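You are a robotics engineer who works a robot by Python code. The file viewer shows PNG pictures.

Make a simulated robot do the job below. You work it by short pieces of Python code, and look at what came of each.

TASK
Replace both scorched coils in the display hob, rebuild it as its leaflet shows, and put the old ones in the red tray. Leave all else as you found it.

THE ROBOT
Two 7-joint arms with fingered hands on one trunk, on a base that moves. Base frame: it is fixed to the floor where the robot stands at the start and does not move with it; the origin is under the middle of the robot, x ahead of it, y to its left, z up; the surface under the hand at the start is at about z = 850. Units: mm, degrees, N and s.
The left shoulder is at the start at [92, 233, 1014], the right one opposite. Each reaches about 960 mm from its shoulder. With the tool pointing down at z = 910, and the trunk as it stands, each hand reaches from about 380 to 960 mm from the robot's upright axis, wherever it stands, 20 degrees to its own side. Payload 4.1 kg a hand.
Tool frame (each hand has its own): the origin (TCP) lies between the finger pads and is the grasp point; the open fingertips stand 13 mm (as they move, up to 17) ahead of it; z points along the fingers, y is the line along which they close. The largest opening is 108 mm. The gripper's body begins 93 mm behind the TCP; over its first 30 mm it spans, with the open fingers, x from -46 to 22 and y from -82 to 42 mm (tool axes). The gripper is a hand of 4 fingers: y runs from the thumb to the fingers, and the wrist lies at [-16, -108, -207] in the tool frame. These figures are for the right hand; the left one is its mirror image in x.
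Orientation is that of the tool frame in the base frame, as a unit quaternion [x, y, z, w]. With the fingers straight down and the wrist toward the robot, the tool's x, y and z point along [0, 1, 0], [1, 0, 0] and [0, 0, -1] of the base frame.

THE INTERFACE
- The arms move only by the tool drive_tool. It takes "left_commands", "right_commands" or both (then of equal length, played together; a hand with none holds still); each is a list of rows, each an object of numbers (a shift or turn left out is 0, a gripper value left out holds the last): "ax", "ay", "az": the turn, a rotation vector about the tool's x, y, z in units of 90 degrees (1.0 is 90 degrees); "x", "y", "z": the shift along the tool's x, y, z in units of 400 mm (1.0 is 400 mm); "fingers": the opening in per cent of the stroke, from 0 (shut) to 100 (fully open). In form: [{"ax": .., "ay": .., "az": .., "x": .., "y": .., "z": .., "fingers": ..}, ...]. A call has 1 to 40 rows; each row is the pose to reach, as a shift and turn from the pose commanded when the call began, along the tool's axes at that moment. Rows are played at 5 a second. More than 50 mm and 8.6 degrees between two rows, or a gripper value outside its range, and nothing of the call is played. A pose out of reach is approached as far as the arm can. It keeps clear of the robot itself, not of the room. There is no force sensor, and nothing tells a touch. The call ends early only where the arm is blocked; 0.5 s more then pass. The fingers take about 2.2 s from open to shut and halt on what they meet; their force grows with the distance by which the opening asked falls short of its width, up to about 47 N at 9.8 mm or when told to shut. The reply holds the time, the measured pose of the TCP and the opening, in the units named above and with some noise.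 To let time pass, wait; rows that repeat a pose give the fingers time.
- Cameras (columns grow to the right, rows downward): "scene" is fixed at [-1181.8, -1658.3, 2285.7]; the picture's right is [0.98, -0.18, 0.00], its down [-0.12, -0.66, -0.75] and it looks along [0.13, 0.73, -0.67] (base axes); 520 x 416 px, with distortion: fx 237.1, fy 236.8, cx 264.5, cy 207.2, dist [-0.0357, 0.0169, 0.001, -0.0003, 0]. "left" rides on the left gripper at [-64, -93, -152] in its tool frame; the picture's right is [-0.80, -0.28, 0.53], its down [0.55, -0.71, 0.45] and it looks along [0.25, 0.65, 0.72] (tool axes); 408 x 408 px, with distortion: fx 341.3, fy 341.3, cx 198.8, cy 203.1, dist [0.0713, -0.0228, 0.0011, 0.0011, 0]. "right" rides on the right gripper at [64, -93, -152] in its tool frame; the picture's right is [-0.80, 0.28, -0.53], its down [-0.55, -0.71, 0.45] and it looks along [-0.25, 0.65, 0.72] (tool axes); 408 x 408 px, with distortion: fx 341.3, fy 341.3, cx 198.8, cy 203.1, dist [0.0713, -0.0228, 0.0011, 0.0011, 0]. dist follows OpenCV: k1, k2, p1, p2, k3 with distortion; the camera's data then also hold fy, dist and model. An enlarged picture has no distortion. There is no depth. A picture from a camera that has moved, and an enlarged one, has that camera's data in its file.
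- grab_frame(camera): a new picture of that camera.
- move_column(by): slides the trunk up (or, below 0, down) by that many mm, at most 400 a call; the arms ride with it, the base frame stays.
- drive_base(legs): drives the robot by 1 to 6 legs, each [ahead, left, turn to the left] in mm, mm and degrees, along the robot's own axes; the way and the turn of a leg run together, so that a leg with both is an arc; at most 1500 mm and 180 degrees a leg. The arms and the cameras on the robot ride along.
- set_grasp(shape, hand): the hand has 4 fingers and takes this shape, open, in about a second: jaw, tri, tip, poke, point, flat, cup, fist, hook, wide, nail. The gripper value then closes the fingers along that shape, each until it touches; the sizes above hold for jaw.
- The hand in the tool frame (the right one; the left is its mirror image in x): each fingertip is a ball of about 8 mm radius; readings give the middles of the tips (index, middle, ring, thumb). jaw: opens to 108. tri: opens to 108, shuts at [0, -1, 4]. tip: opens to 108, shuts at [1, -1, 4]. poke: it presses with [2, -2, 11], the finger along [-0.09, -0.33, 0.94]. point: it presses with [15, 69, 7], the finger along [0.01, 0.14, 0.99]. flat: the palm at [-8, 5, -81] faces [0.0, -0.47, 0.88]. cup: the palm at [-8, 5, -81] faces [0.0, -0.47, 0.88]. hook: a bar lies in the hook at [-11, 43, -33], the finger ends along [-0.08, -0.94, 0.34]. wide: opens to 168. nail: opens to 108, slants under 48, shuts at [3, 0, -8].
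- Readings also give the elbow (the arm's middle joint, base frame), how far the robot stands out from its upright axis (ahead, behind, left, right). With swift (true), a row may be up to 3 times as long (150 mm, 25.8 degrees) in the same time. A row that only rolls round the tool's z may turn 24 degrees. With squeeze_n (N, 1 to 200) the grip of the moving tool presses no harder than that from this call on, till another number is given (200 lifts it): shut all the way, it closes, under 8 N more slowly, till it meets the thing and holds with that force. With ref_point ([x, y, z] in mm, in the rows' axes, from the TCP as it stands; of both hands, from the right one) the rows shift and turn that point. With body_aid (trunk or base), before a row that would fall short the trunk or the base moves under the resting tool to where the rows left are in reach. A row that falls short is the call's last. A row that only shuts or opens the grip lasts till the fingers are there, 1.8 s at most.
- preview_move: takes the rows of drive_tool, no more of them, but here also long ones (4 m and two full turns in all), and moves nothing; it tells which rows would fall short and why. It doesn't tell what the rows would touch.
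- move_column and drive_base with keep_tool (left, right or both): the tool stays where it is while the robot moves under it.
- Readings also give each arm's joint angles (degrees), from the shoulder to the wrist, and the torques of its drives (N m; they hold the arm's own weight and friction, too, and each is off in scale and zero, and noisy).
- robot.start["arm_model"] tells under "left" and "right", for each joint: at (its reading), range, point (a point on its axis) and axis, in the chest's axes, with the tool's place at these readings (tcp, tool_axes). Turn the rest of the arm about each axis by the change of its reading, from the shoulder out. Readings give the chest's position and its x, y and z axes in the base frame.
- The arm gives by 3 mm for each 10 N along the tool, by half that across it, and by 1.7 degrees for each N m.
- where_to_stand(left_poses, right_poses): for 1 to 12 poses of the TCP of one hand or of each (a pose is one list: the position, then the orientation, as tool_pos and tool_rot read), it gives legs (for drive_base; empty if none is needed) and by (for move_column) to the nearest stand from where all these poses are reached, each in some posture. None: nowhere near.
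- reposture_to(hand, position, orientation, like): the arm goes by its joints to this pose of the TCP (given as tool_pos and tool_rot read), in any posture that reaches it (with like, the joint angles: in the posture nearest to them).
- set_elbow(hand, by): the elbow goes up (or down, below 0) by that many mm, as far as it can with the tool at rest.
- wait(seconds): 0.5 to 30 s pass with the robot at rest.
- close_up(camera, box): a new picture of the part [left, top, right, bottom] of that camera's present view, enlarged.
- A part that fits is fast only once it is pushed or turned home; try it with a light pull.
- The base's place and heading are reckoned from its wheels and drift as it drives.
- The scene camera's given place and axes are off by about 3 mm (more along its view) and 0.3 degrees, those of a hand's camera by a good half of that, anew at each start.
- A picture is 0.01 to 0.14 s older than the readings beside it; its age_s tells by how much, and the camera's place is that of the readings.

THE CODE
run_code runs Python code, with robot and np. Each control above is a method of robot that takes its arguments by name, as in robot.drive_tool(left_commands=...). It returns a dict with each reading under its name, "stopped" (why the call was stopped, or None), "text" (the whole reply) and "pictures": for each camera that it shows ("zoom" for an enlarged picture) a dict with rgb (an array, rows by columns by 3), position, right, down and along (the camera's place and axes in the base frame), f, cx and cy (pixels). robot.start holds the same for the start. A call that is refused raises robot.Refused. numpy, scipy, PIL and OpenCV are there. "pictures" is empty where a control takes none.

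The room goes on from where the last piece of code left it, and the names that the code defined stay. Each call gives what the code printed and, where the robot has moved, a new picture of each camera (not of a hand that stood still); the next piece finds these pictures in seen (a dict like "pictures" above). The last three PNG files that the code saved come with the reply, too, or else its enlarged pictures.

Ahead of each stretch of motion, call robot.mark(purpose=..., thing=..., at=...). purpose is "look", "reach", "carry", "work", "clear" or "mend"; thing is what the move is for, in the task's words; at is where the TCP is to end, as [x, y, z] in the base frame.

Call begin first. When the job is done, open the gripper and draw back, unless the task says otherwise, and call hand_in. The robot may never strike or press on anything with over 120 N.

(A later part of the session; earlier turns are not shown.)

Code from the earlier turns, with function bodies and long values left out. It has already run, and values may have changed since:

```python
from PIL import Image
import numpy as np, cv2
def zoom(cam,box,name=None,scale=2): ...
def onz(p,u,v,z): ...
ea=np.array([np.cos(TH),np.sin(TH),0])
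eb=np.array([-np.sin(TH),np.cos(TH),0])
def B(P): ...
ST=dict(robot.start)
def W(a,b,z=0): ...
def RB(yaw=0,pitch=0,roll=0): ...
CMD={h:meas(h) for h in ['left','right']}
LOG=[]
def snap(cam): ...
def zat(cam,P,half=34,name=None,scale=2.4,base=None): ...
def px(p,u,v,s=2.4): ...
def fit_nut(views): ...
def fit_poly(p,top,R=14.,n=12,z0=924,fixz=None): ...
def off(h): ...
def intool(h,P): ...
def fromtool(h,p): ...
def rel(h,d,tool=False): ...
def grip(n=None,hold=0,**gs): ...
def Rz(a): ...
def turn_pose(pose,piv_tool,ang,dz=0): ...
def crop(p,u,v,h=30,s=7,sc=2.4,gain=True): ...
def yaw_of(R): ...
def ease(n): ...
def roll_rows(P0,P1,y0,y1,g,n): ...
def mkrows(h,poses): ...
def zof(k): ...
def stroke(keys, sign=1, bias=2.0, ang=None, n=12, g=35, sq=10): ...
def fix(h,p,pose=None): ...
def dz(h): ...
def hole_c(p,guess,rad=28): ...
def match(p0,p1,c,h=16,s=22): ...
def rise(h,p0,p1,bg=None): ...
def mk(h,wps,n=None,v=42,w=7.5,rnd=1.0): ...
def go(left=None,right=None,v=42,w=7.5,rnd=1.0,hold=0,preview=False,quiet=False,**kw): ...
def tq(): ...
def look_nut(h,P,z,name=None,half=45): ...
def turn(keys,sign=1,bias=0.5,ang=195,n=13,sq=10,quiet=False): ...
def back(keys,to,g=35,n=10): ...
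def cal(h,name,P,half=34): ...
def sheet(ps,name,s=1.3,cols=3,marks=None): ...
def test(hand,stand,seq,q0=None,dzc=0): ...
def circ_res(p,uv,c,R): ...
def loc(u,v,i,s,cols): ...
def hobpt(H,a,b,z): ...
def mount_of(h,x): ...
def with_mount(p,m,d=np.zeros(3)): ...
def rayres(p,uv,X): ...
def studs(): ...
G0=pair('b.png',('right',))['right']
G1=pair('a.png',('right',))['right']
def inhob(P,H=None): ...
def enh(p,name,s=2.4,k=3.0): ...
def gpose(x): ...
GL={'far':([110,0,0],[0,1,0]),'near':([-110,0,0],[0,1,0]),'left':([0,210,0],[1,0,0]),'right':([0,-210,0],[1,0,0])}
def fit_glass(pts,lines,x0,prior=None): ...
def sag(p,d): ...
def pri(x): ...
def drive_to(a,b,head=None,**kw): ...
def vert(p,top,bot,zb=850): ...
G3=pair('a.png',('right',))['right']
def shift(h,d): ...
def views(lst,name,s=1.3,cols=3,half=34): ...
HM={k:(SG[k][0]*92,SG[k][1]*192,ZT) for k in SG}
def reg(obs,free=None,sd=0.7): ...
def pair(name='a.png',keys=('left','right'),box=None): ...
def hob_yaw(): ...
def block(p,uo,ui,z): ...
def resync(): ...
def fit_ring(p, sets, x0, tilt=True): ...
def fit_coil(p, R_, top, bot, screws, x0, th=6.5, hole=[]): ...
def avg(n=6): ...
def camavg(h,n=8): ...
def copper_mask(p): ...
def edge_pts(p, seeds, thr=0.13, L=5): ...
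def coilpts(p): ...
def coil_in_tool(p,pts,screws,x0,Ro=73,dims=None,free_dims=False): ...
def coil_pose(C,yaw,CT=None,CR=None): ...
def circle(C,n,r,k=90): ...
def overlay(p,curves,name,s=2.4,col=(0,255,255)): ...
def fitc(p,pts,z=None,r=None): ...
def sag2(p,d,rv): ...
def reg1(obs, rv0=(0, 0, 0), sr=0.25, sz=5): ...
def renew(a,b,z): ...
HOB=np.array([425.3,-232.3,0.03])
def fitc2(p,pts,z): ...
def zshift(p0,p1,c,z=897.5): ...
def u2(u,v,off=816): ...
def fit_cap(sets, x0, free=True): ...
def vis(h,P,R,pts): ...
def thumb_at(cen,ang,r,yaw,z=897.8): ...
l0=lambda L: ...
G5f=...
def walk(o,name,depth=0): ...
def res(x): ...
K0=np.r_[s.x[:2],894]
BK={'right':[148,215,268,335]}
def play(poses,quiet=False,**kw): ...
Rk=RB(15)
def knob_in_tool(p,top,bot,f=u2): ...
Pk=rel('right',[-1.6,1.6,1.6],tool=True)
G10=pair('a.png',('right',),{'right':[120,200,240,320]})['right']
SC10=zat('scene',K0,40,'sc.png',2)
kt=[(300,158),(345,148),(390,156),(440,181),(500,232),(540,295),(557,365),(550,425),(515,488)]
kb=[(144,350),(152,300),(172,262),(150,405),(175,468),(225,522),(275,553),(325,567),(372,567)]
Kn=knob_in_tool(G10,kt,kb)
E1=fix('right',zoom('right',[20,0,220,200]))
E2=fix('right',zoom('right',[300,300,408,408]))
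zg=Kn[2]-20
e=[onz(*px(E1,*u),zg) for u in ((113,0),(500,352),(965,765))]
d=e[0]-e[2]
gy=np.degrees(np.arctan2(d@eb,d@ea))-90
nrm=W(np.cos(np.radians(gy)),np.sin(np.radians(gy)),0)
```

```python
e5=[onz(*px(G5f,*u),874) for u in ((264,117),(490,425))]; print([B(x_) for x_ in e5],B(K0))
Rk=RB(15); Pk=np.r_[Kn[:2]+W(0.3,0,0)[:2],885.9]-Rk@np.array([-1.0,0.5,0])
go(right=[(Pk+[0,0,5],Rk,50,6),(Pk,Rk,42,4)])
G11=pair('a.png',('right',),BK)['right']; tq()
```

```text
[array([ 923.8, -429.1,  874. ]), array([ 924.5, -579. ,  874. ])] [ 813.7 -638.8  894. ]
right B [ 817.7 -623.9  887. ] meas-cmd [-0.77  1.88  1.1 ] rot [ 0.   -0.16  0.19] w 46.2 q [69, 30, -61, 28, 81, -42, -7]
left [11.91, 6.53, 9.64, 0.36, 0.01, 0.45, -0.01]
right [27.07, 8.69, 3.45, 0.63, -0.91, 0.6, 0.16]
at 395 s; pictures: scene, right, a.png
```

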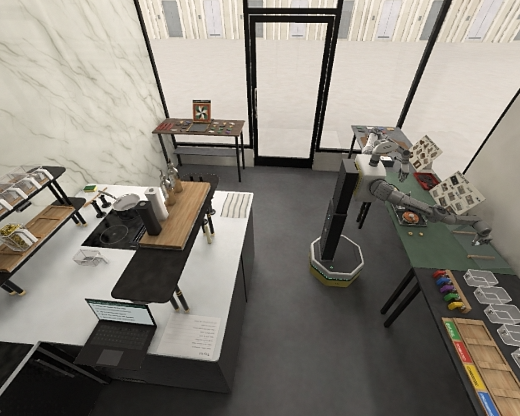

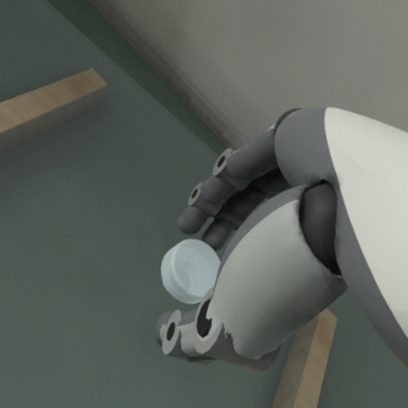

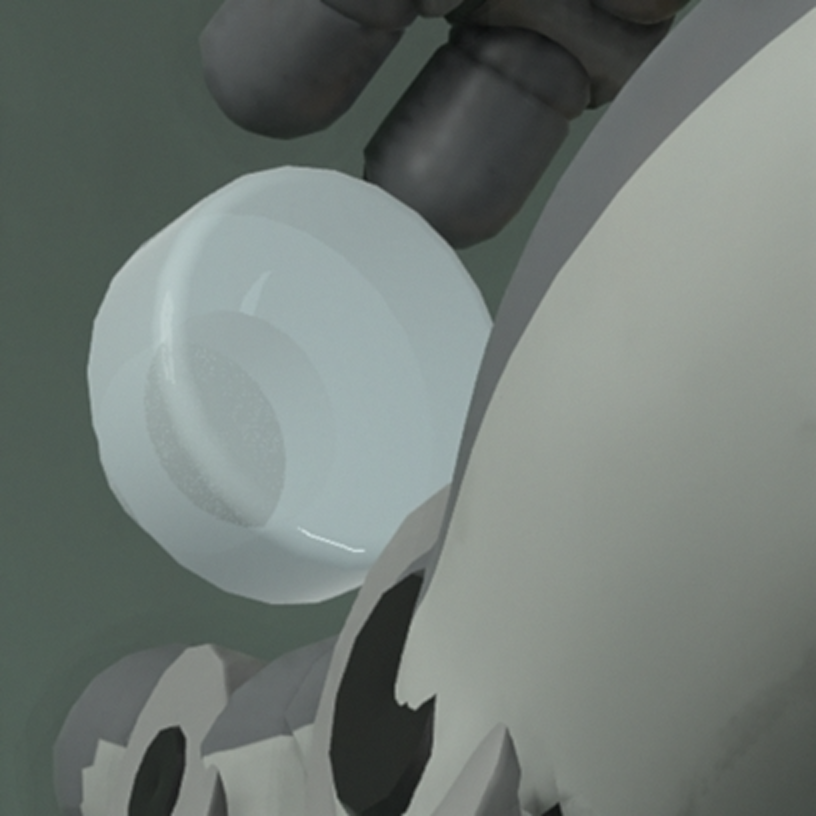

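```python
Kn=knob_in_tool(G11,[(250,173),(295,166),(345,174),(400,201),(455,256),(490,315)],[(88,370),(95,320),(115,275),(95,435),(110,485),(160,548),(215,586),(285,604),(330,599)])
grip(n=12,hold=1,right=0)
G12=pair('a.png',('right',),BK)['right']; tq()
```

```text
knob top [ 818.6 -626.5  893. ] in tool [-0.87 -0.53 -7.07] [-0.1 -0.1 -0.   0.1 -0.   0.2 -0.1 -0.  -0.   0.   0.4  0.1 -0.1 -0.1 -0.1]
right B [ 817.9 -623.9  887.2] meas-cmd [-0.57  1.78  1.3 ] rot [ 0.16 -0.16  0.19] w 27.5 q [69, 30, -61, 28, 81, -42, -7]
  tips [[8.7, 17.8, 4.9], [-8.3, 17.1, 4.0], [-27.0, -7.3, -60.1], [-2.5, -27.0, 2.8]]
left [10.69, 7.19, 8.45, -0.46, -0.05, 0.63, -0.07]
right [26.97, 8.38, 2.67, 0.23, -0.93, 0.33, 0.0]
at 397 s; pictures: scene, right, a.png
```

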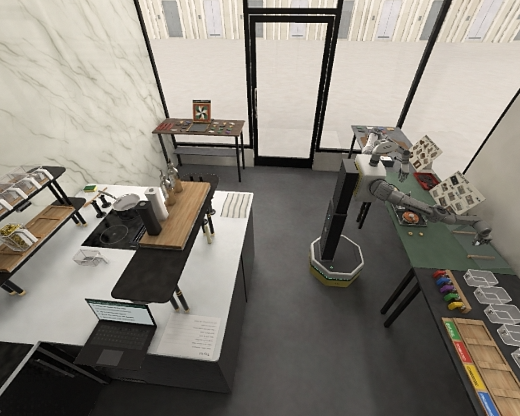

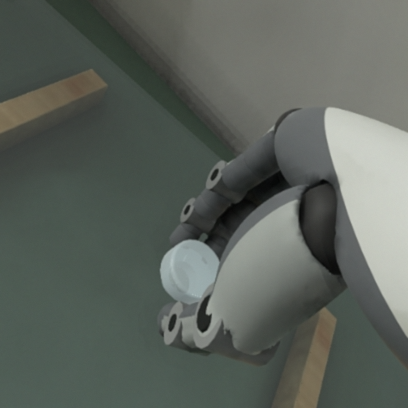

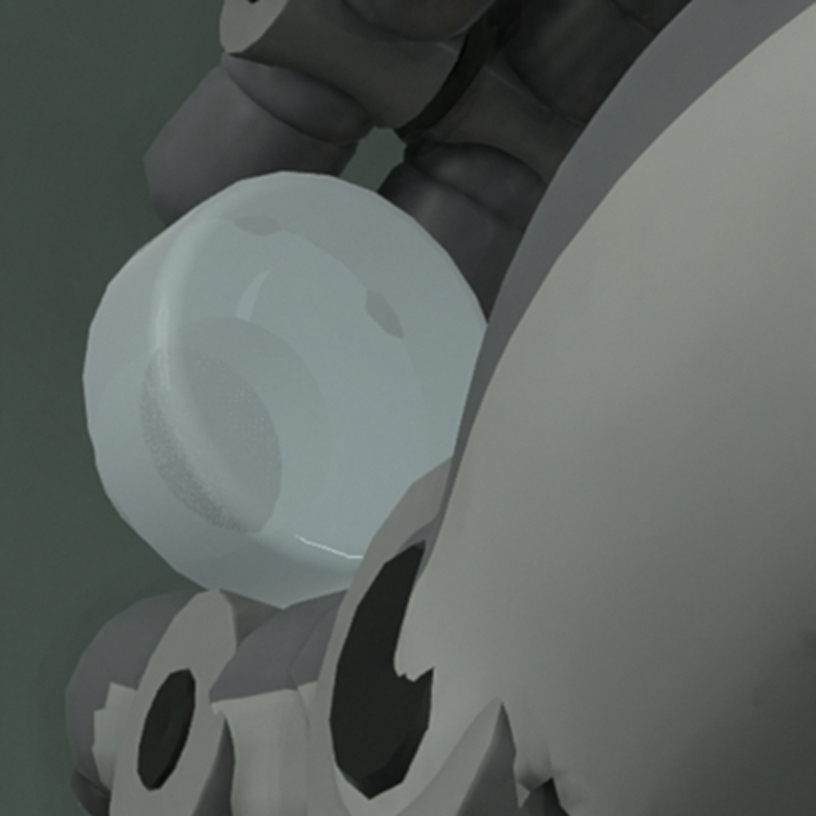

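```python
Pk=Pk+[0,0,1.0]
play({'right':[(Pk,Rk,0)]*5},squeeze_n=22); print(ST['right_fingertips']); tq()
G13=pair('a.png',('right',),BK)['right']
```

```text
right B [ 818.1 -624.3  886.8] meas-cmd [-0.47  1.38 -0.1 ] rot [ 0.08 -0.24 -0.14] w 17.9 q [69, 30, -61, 28, 81, -42, -7]
[[10.1, 13.9, 3.7], [-9.9, 12.8, 3.8], [-27.8, -6.0, -69.8], [-1.2, -23.6, 3.1]]
left [11.53, 7.12, 9.29, -0.3, -0.01, 0.52, -0.14]
right [29.86, 10.44, 3.8, 1.23, -1.18, 1.13, -0.03]
at 398 s; pictures: scene, right, a.png
```

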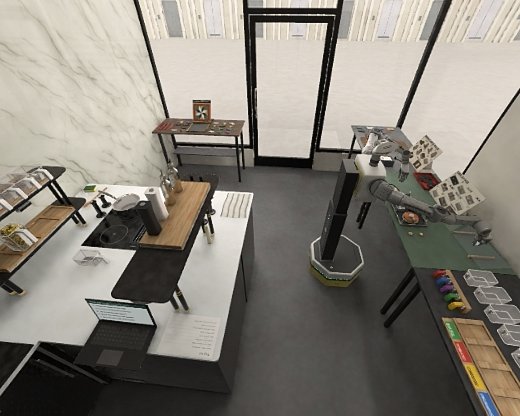

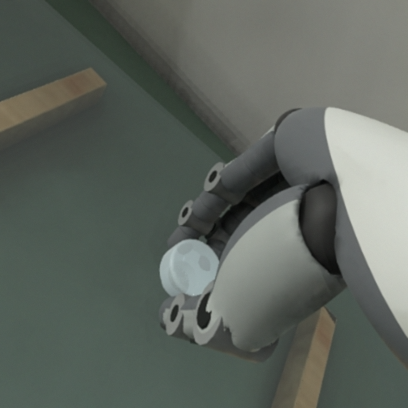

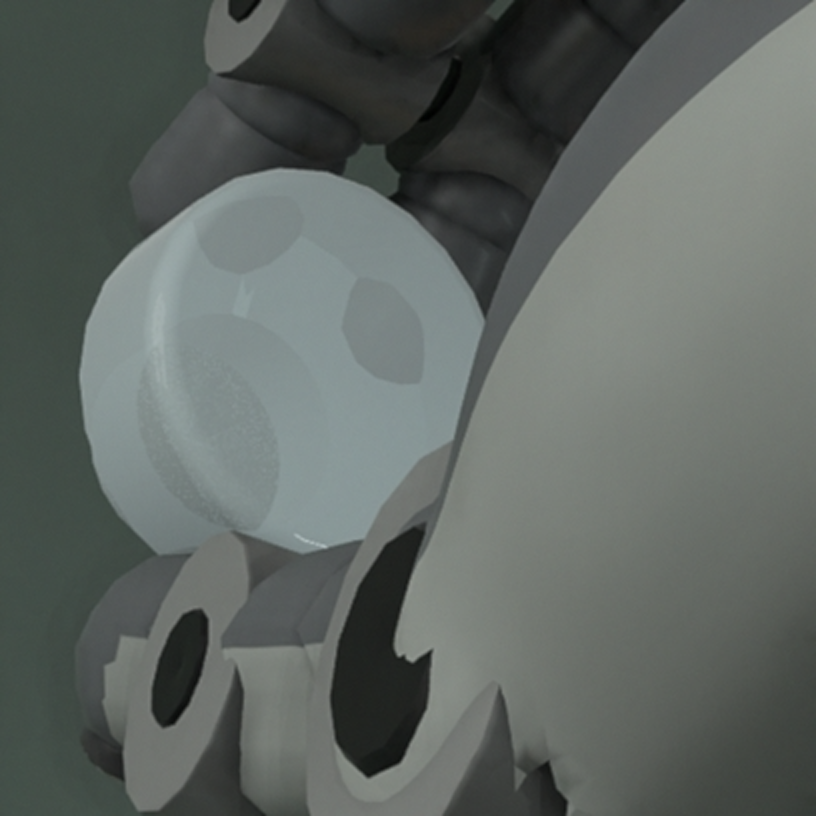

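```python
robot.mark(purpose='carry',thing='glass',at=[float(v) for v in hobpt(HOB,0,0,923)])
go(right=[(Pk+[0,0,5],Rk,None,1.7),(Pk+[0,0,14],Rk,None,4)]); print(ST['right_fingertips']); tq()
G14=pair('a.png',('right',),BK)['right']
E3=fix('right',zoom('right',[20,0,220,200])); enh(E3,'c.png')
SC14=zat('scene',K0,40,'sc.png',2)
```

```text
right B [ 818.2 -624.5  901. ] meas-cmd [-0.47  1.18  0.1 ] rot [ 0.08 -0.24  0.02] w 17.9 q [68, 32, -57, 34, 75, -45, -3]
[[10.1, 13.9, 3.7], [-9.9, 12.8, 3.8], [-27.0, -5.2, -71.1], [0.0, -24.1, 1.9]]
left [11.6, 7.3, 8.58, -0.54, -0.05, 0.43, 0.11]
right [31.11, 10.85, 5.15, 2.14, -1.32, 1.38, 0.14]
at 400 s; pictures: scene, right, a.png, c.png, sc.png
```

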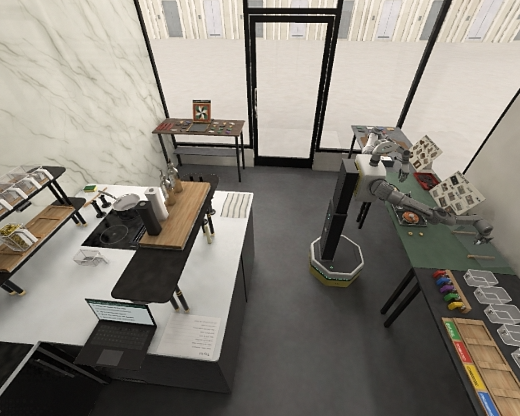

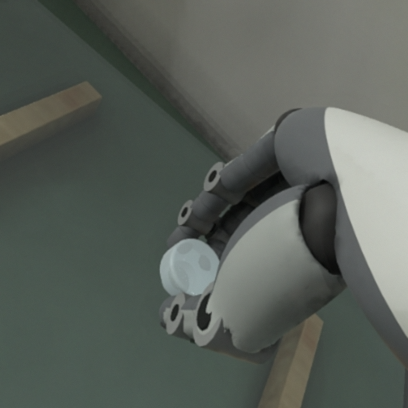

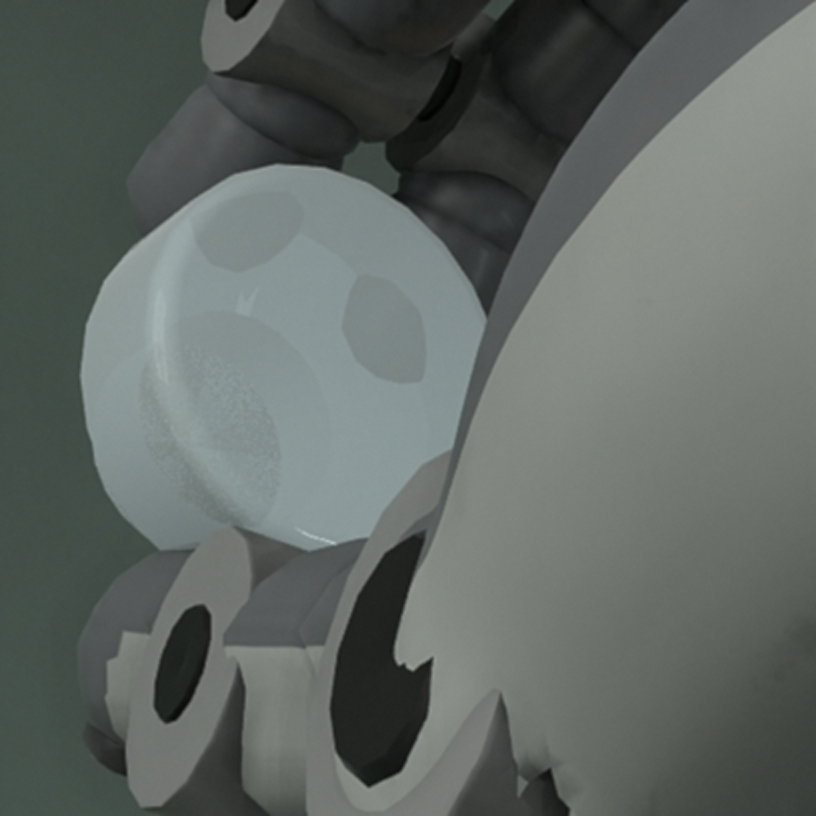

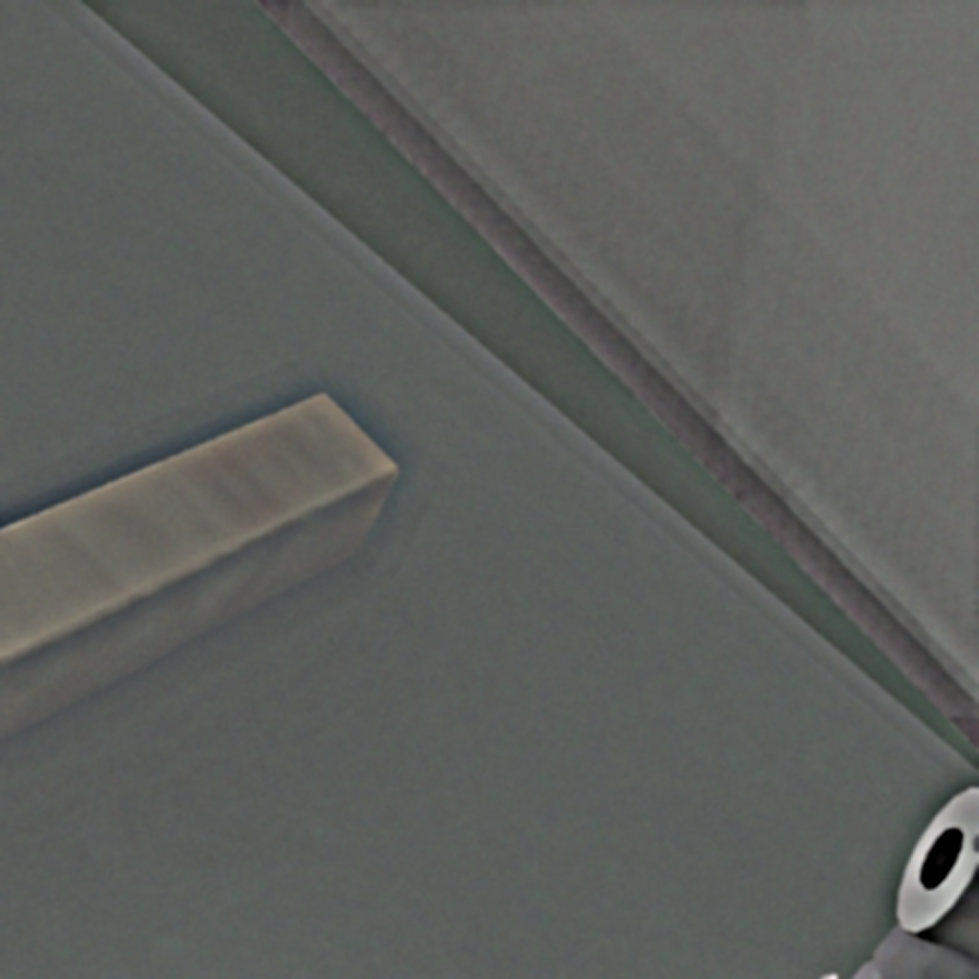

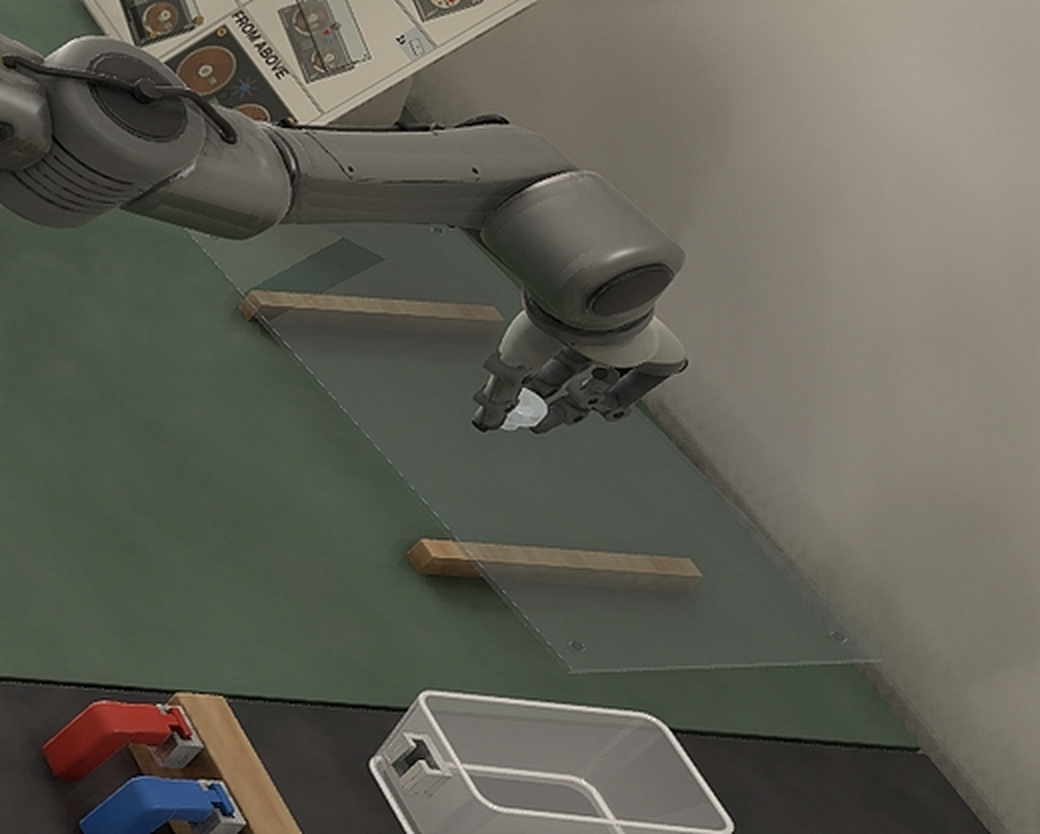

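```python
zg=CMD['right'][0][2]-13.3
e=[onz(*px(E3,*u),zg) for u in ((82,0),(500,365),(970,772))]; d=e[0]-e[2]; gy=np.degrees(np.arctan2(d@eb,d@ea))-90; print('glass yaw',gy)
ywp=15-gy+HOB[2]
Ph=hobpt(HOB,0,0,955)
wr=[(W(805,-628,945),Rk,None,14),(W(620,-620,965),RB(15-gy*0.7),None,30),(W(470,-430,965),RB(ywp),None,30),(Ph+[0,0,6]-40*eb,RB(ywp),None,30),(Ph,RB(ywp),None,14)]
print(go(right=wr+[(Ph-[0,0,34],RB(ywp))],preview=True))
```

```text
glass yaw 7.827865942907351
29 rows; every row is in reach
True
at 400 s; pictures: scene
```

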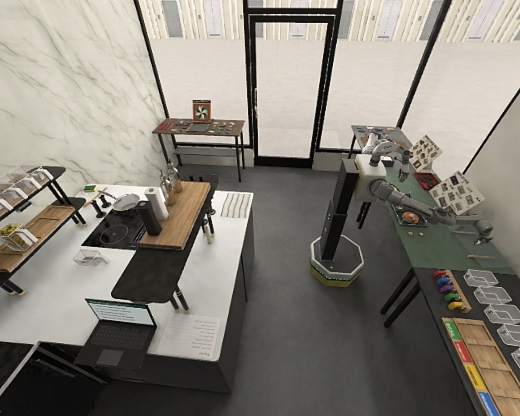

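```python
ywp=15-7.0+HOB[2]
wr=[(W(805,-628,945),Rk,None,14),(W(620,-620,965),RB(10),None,30),(W(470,-430,965),RB(ywp),None,30),(Ph+[0,0,6]-40*eb,RB(ywp),None,30),(Ph,RB(ywp),None,14)]
go(right=wr,rnd=1.4); print(ST['right_fingertips'])
def gviews(zt,name,half=34):
    ps=[]; ims=[]
    for h,k in (('left','NL'),('left','FR'),('left','NR'),('right','FL')):
        a_,b_,_=HM[k]; P=hobpt(HOB,a_,b_,(zt+912)/2); base=fix(h,snap(h)); p=fix(h,zat(h,P,half,base=base)); p['name']=k; ps.append(p)
        im=enh(p,None,1.8,2.5); cv2.putText(im,h+' '+k,(5,15),0,0.5,(255,255,0),1); ims.append(im)
    Image.fromarray(np.vstack([np.hstack(ims[:2]),np.hstack(ims[2:])])).save(name); return ps
GV=gviews(941.7,'v.png',40)
GLf=fix('left',snap('left')); enh(GLf,'l.png',k=2); GRf=fix('right',snap('right')); enh(GRf,'r.png',k=2)
```

```text
right B [ 420.3 -232.2  956.8] meas-cmd [-4.84  1.35  1.8 ] rot [0.09 0.08 0.02] w 17.4 q [56, 19, -72, 125, 22, -108, 90]
[[11.2, 13.7, 3.9], [-8.9, 13.0, 4.5], [-27.0, -5.2, -71.1], [-1.2, -23.5, 1.7]]
at 407 s; pictures: scene, right, v.png, l.png, r.png
```

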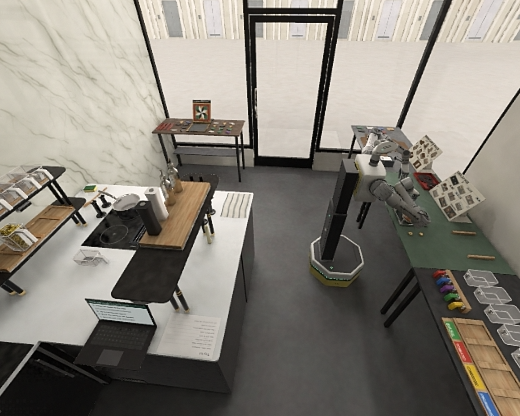

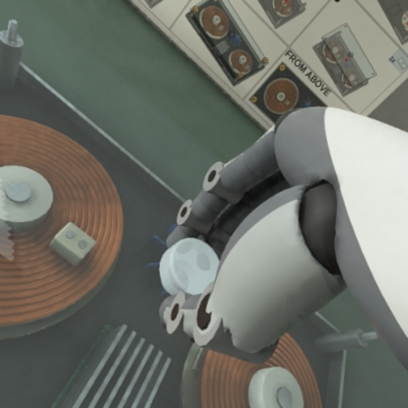

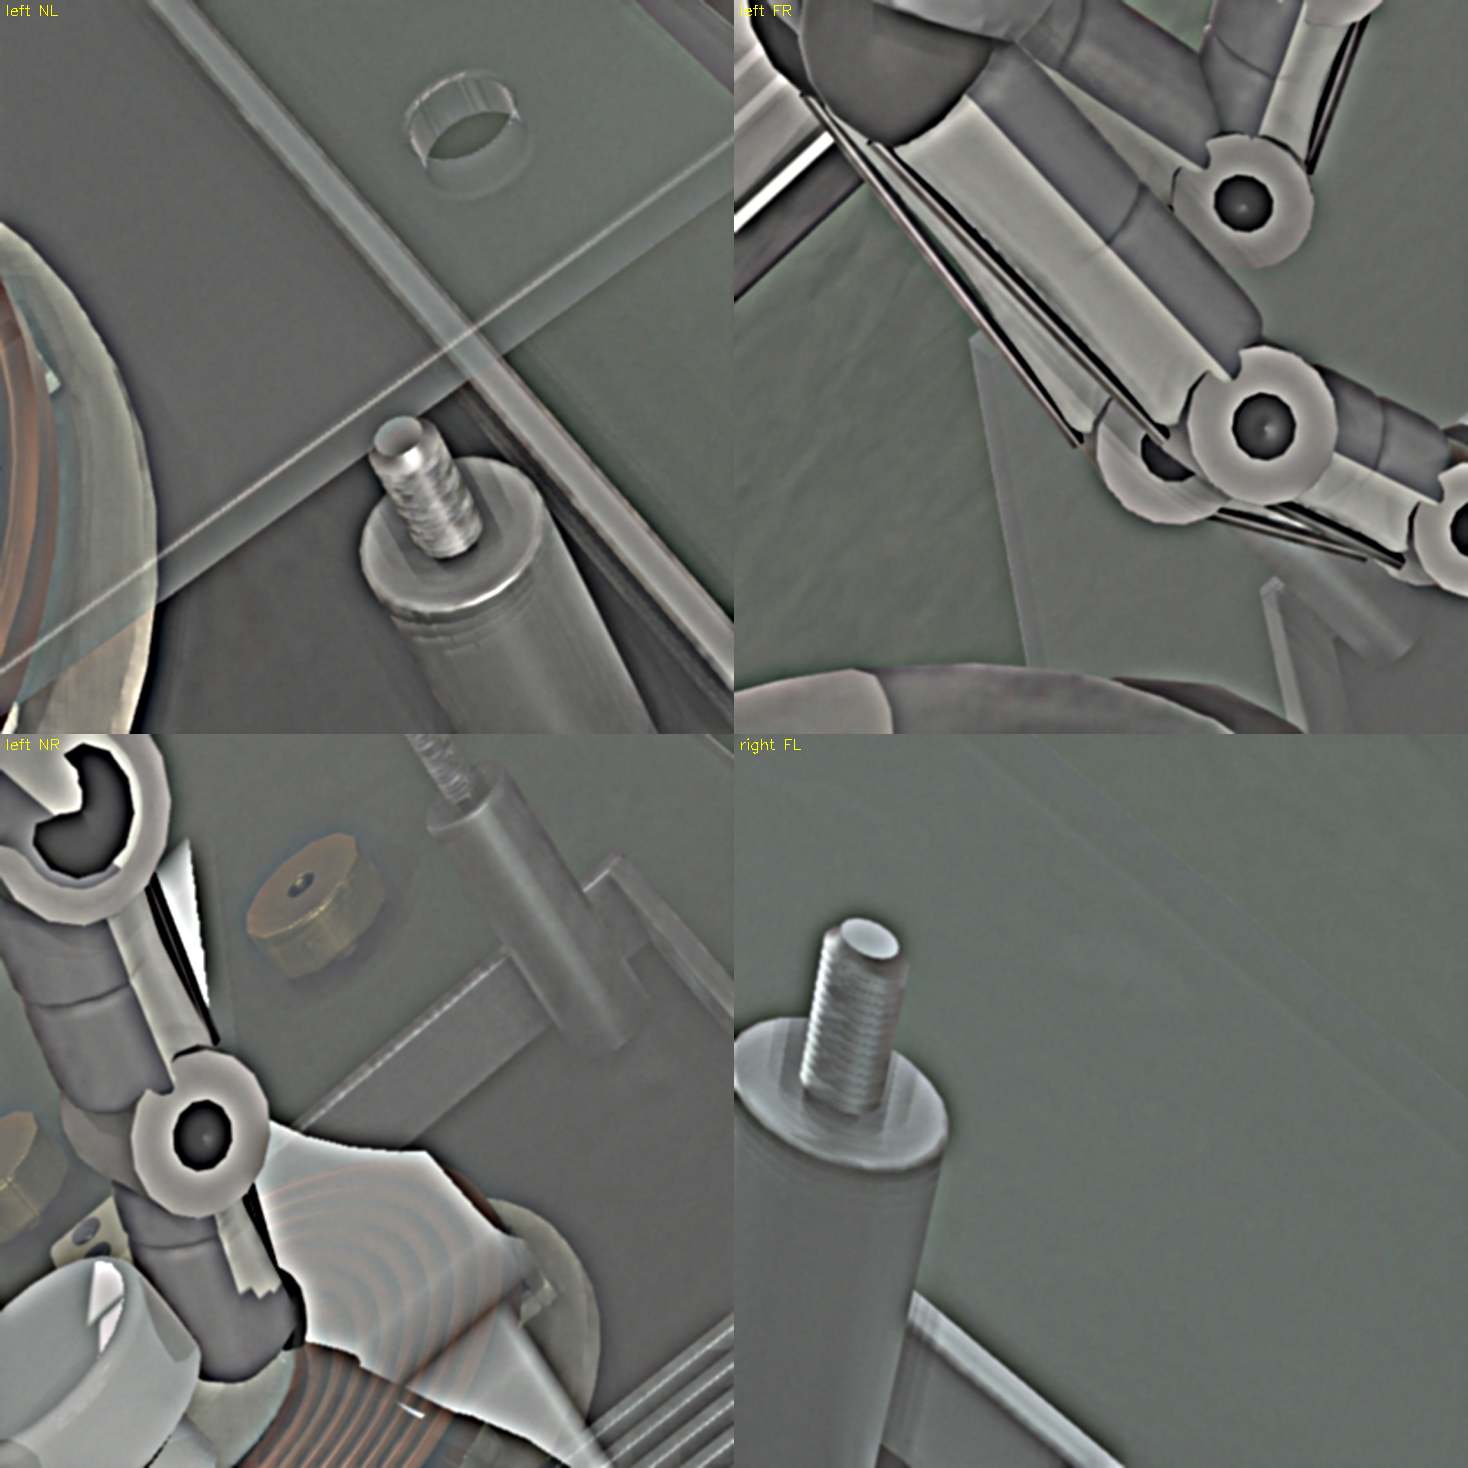

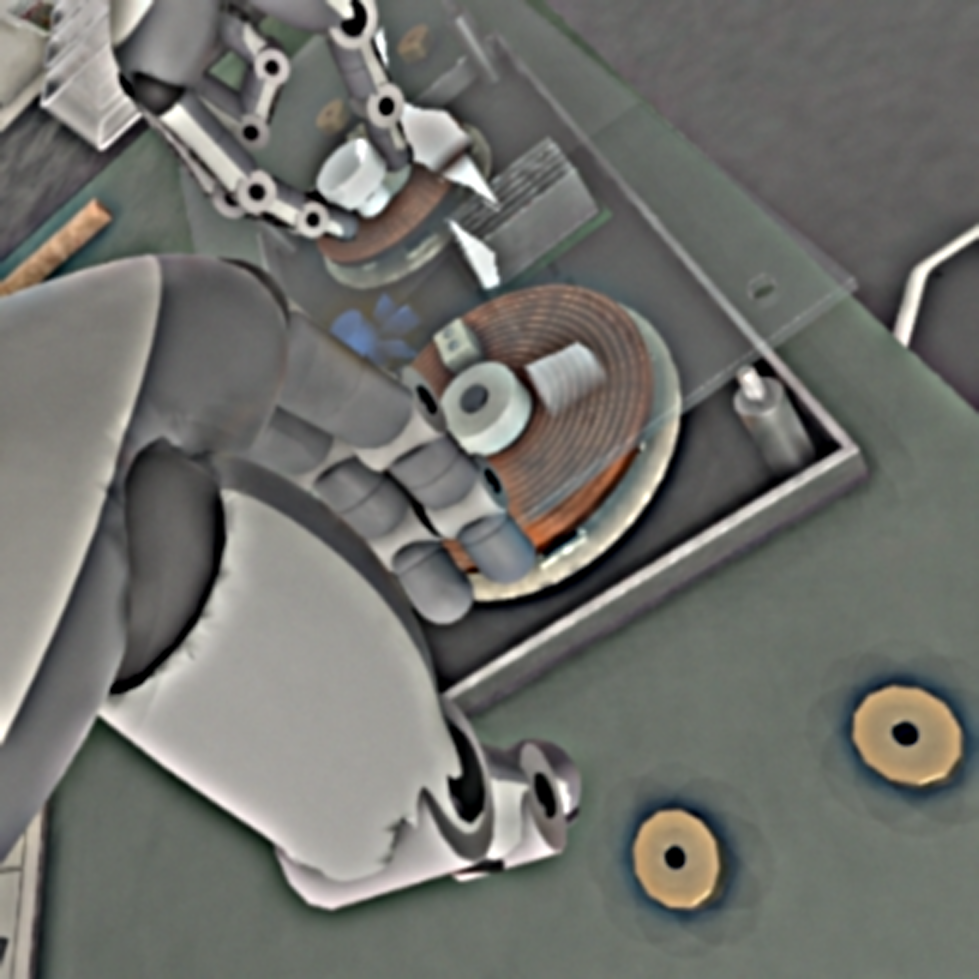

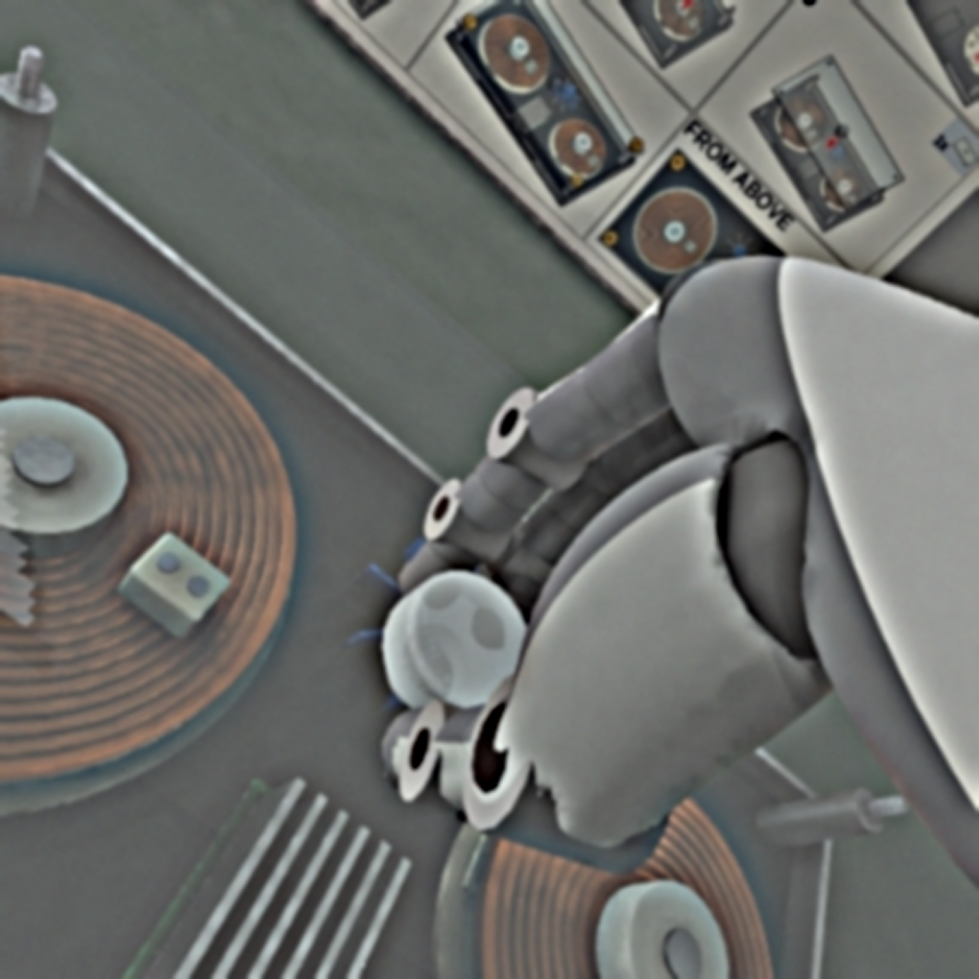

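```python
def multi(lst,name,s=1.8,cols=2,k=2.5):
    ps=[];ims=[]
    for h,box,nm in lst:
        p=zoom(h,box); 
        if h!='scene': p=fix(h,p)
        p['name']=nm; ps.append(p); im=enh(p,None,s,k) if k else cv2.resize(p['rgb'],None,fx=s,fy=s,interpolation=cv2.INTER_CUBIC)
        n=int(round(408*s)); im=im[:n,:n]; cv2.putText(im,h+' '+nm,(5,15),0,0.5,(255,255,0),1); ims.append(im)
    while len(ims)%cols: ims.append(np.zeros_like(ims[0]))
    Image.fromarray(np.vstack([np.hstack(ims[i:i+cols]) for i in range(0,len(ims),cols)])).save(name); return ps
GA=multi([('left',[295,100,365,170],'NLc'),('left',[110,0,250,140],'near'),('left',[110,40,180,110],'knob'),('left',[165,135,235,205],'capL')],'a.png')
GB=multi([('right',[20,0,220,200],'far'),('right',[148,215,268,335],'knob'),('right',[310,300,380,370],'FR'),('right',[0,155,70,225],'capL')],'b.png')
SG=zat('scene',hobpt(HOB,0,-120,925),34,None); enh(SG,'sc.png',2.4,2)
```

```text
at 407 s; pictures: a.png, b.png, sc.png
```

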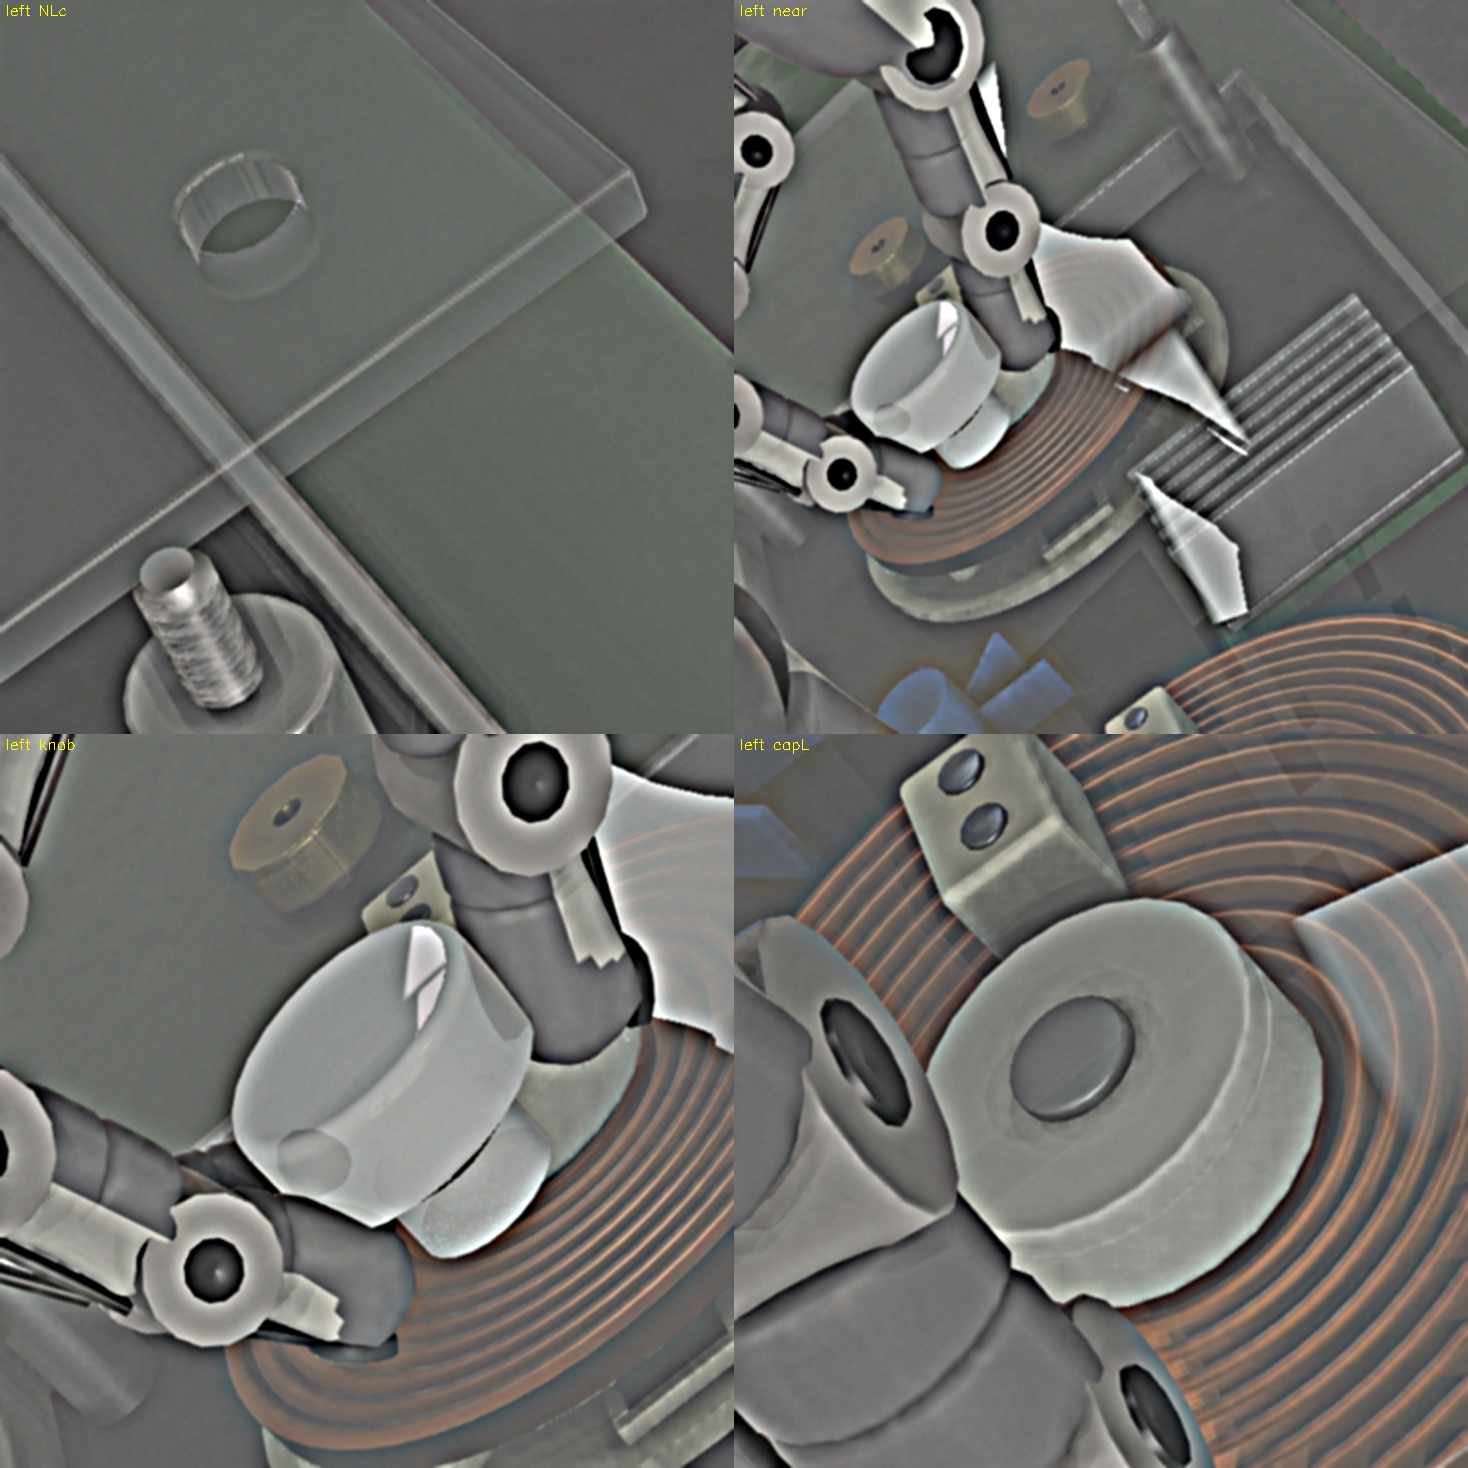

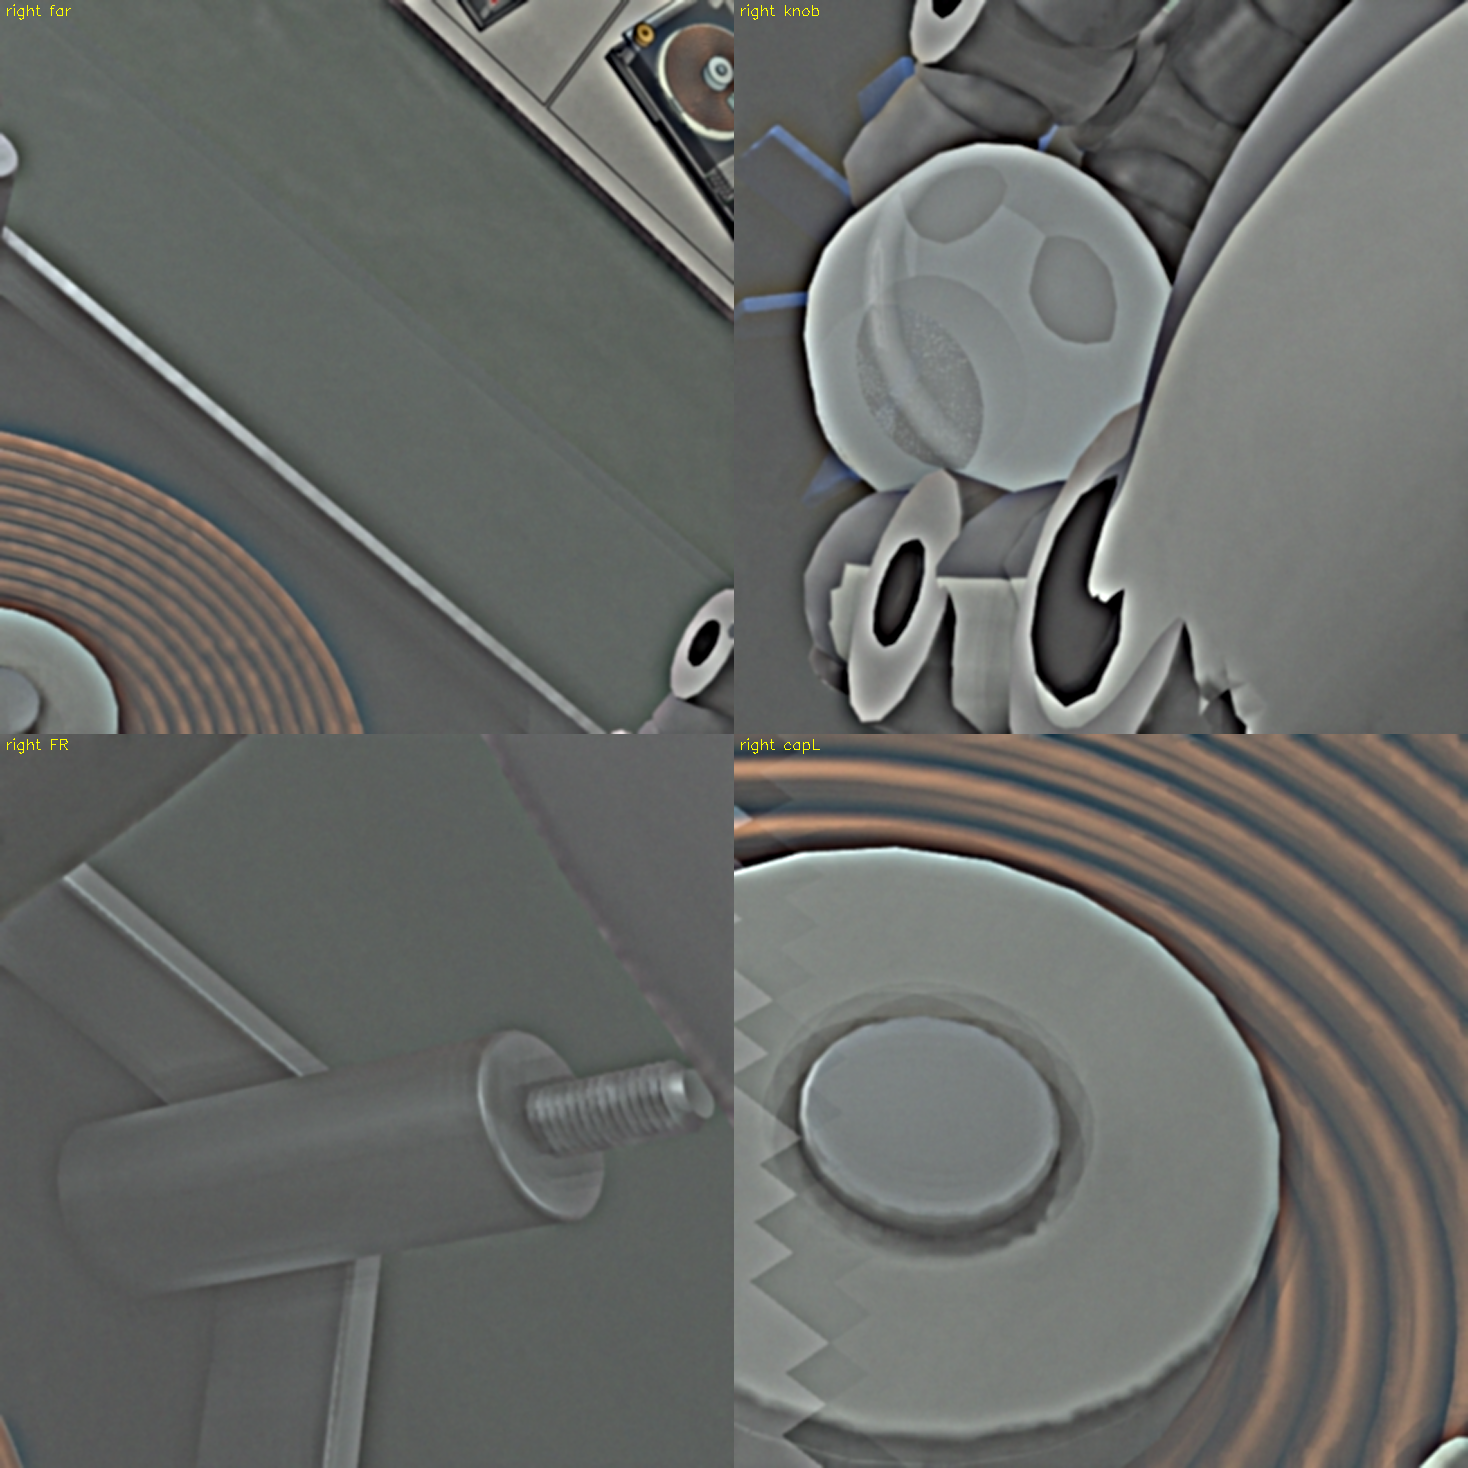

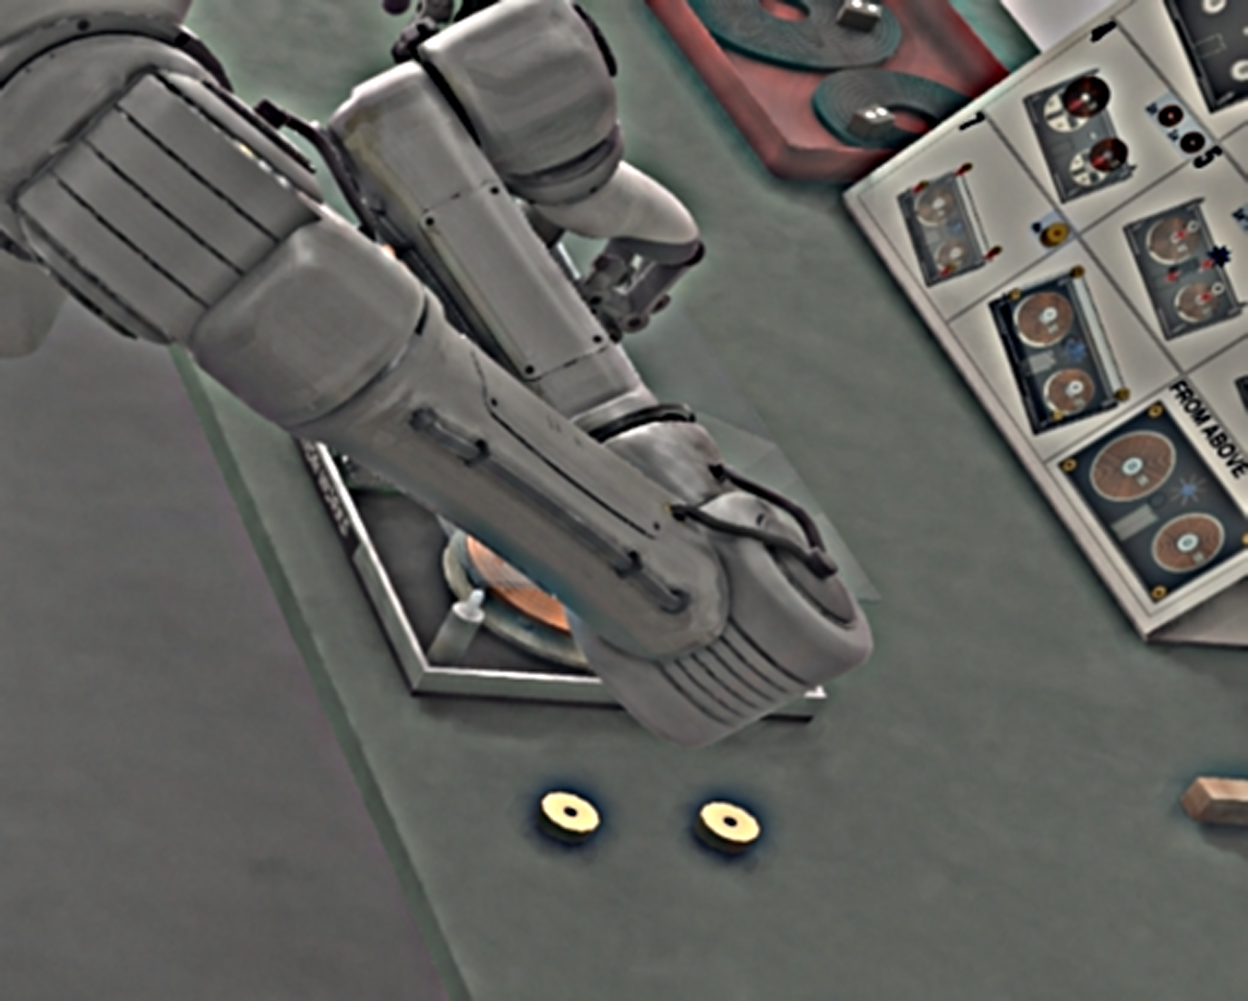

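```python
def chroma(p,name,s=1.8,sig=1.0):
    im=cv2.GaussianBlur(p['rgb'].astype(np.float32),(0,0),sig); c=im[...,2]+im[...,0]-2*im[...,1]
    lo,hi=np.percentile(c,[15,70]); out=np.clip((c-lo)/(hi-lo)*200+25,0,255).astype(np.uint8)
    out=cv2.resize(out,None,fx=s,fy=s,interpolation=cv2.INTER_CUBIC); 
    if name: Image.fromarray(out).save(name)
    return out
GC=multi([('right',[40,0,120,80],'far1'),('right',[140,85,220,165],'far2'),('right',[240,338,310,408],'capR'),('left',[55,45,125,115],'FRc')],'a.png',k=5)
Image.fromarray(np.hstack([chroma(GC[0],None),chroma(GC[1],None)])).save('b.png')
```

```text
at 407 s; pictures: a.png, b.png
```

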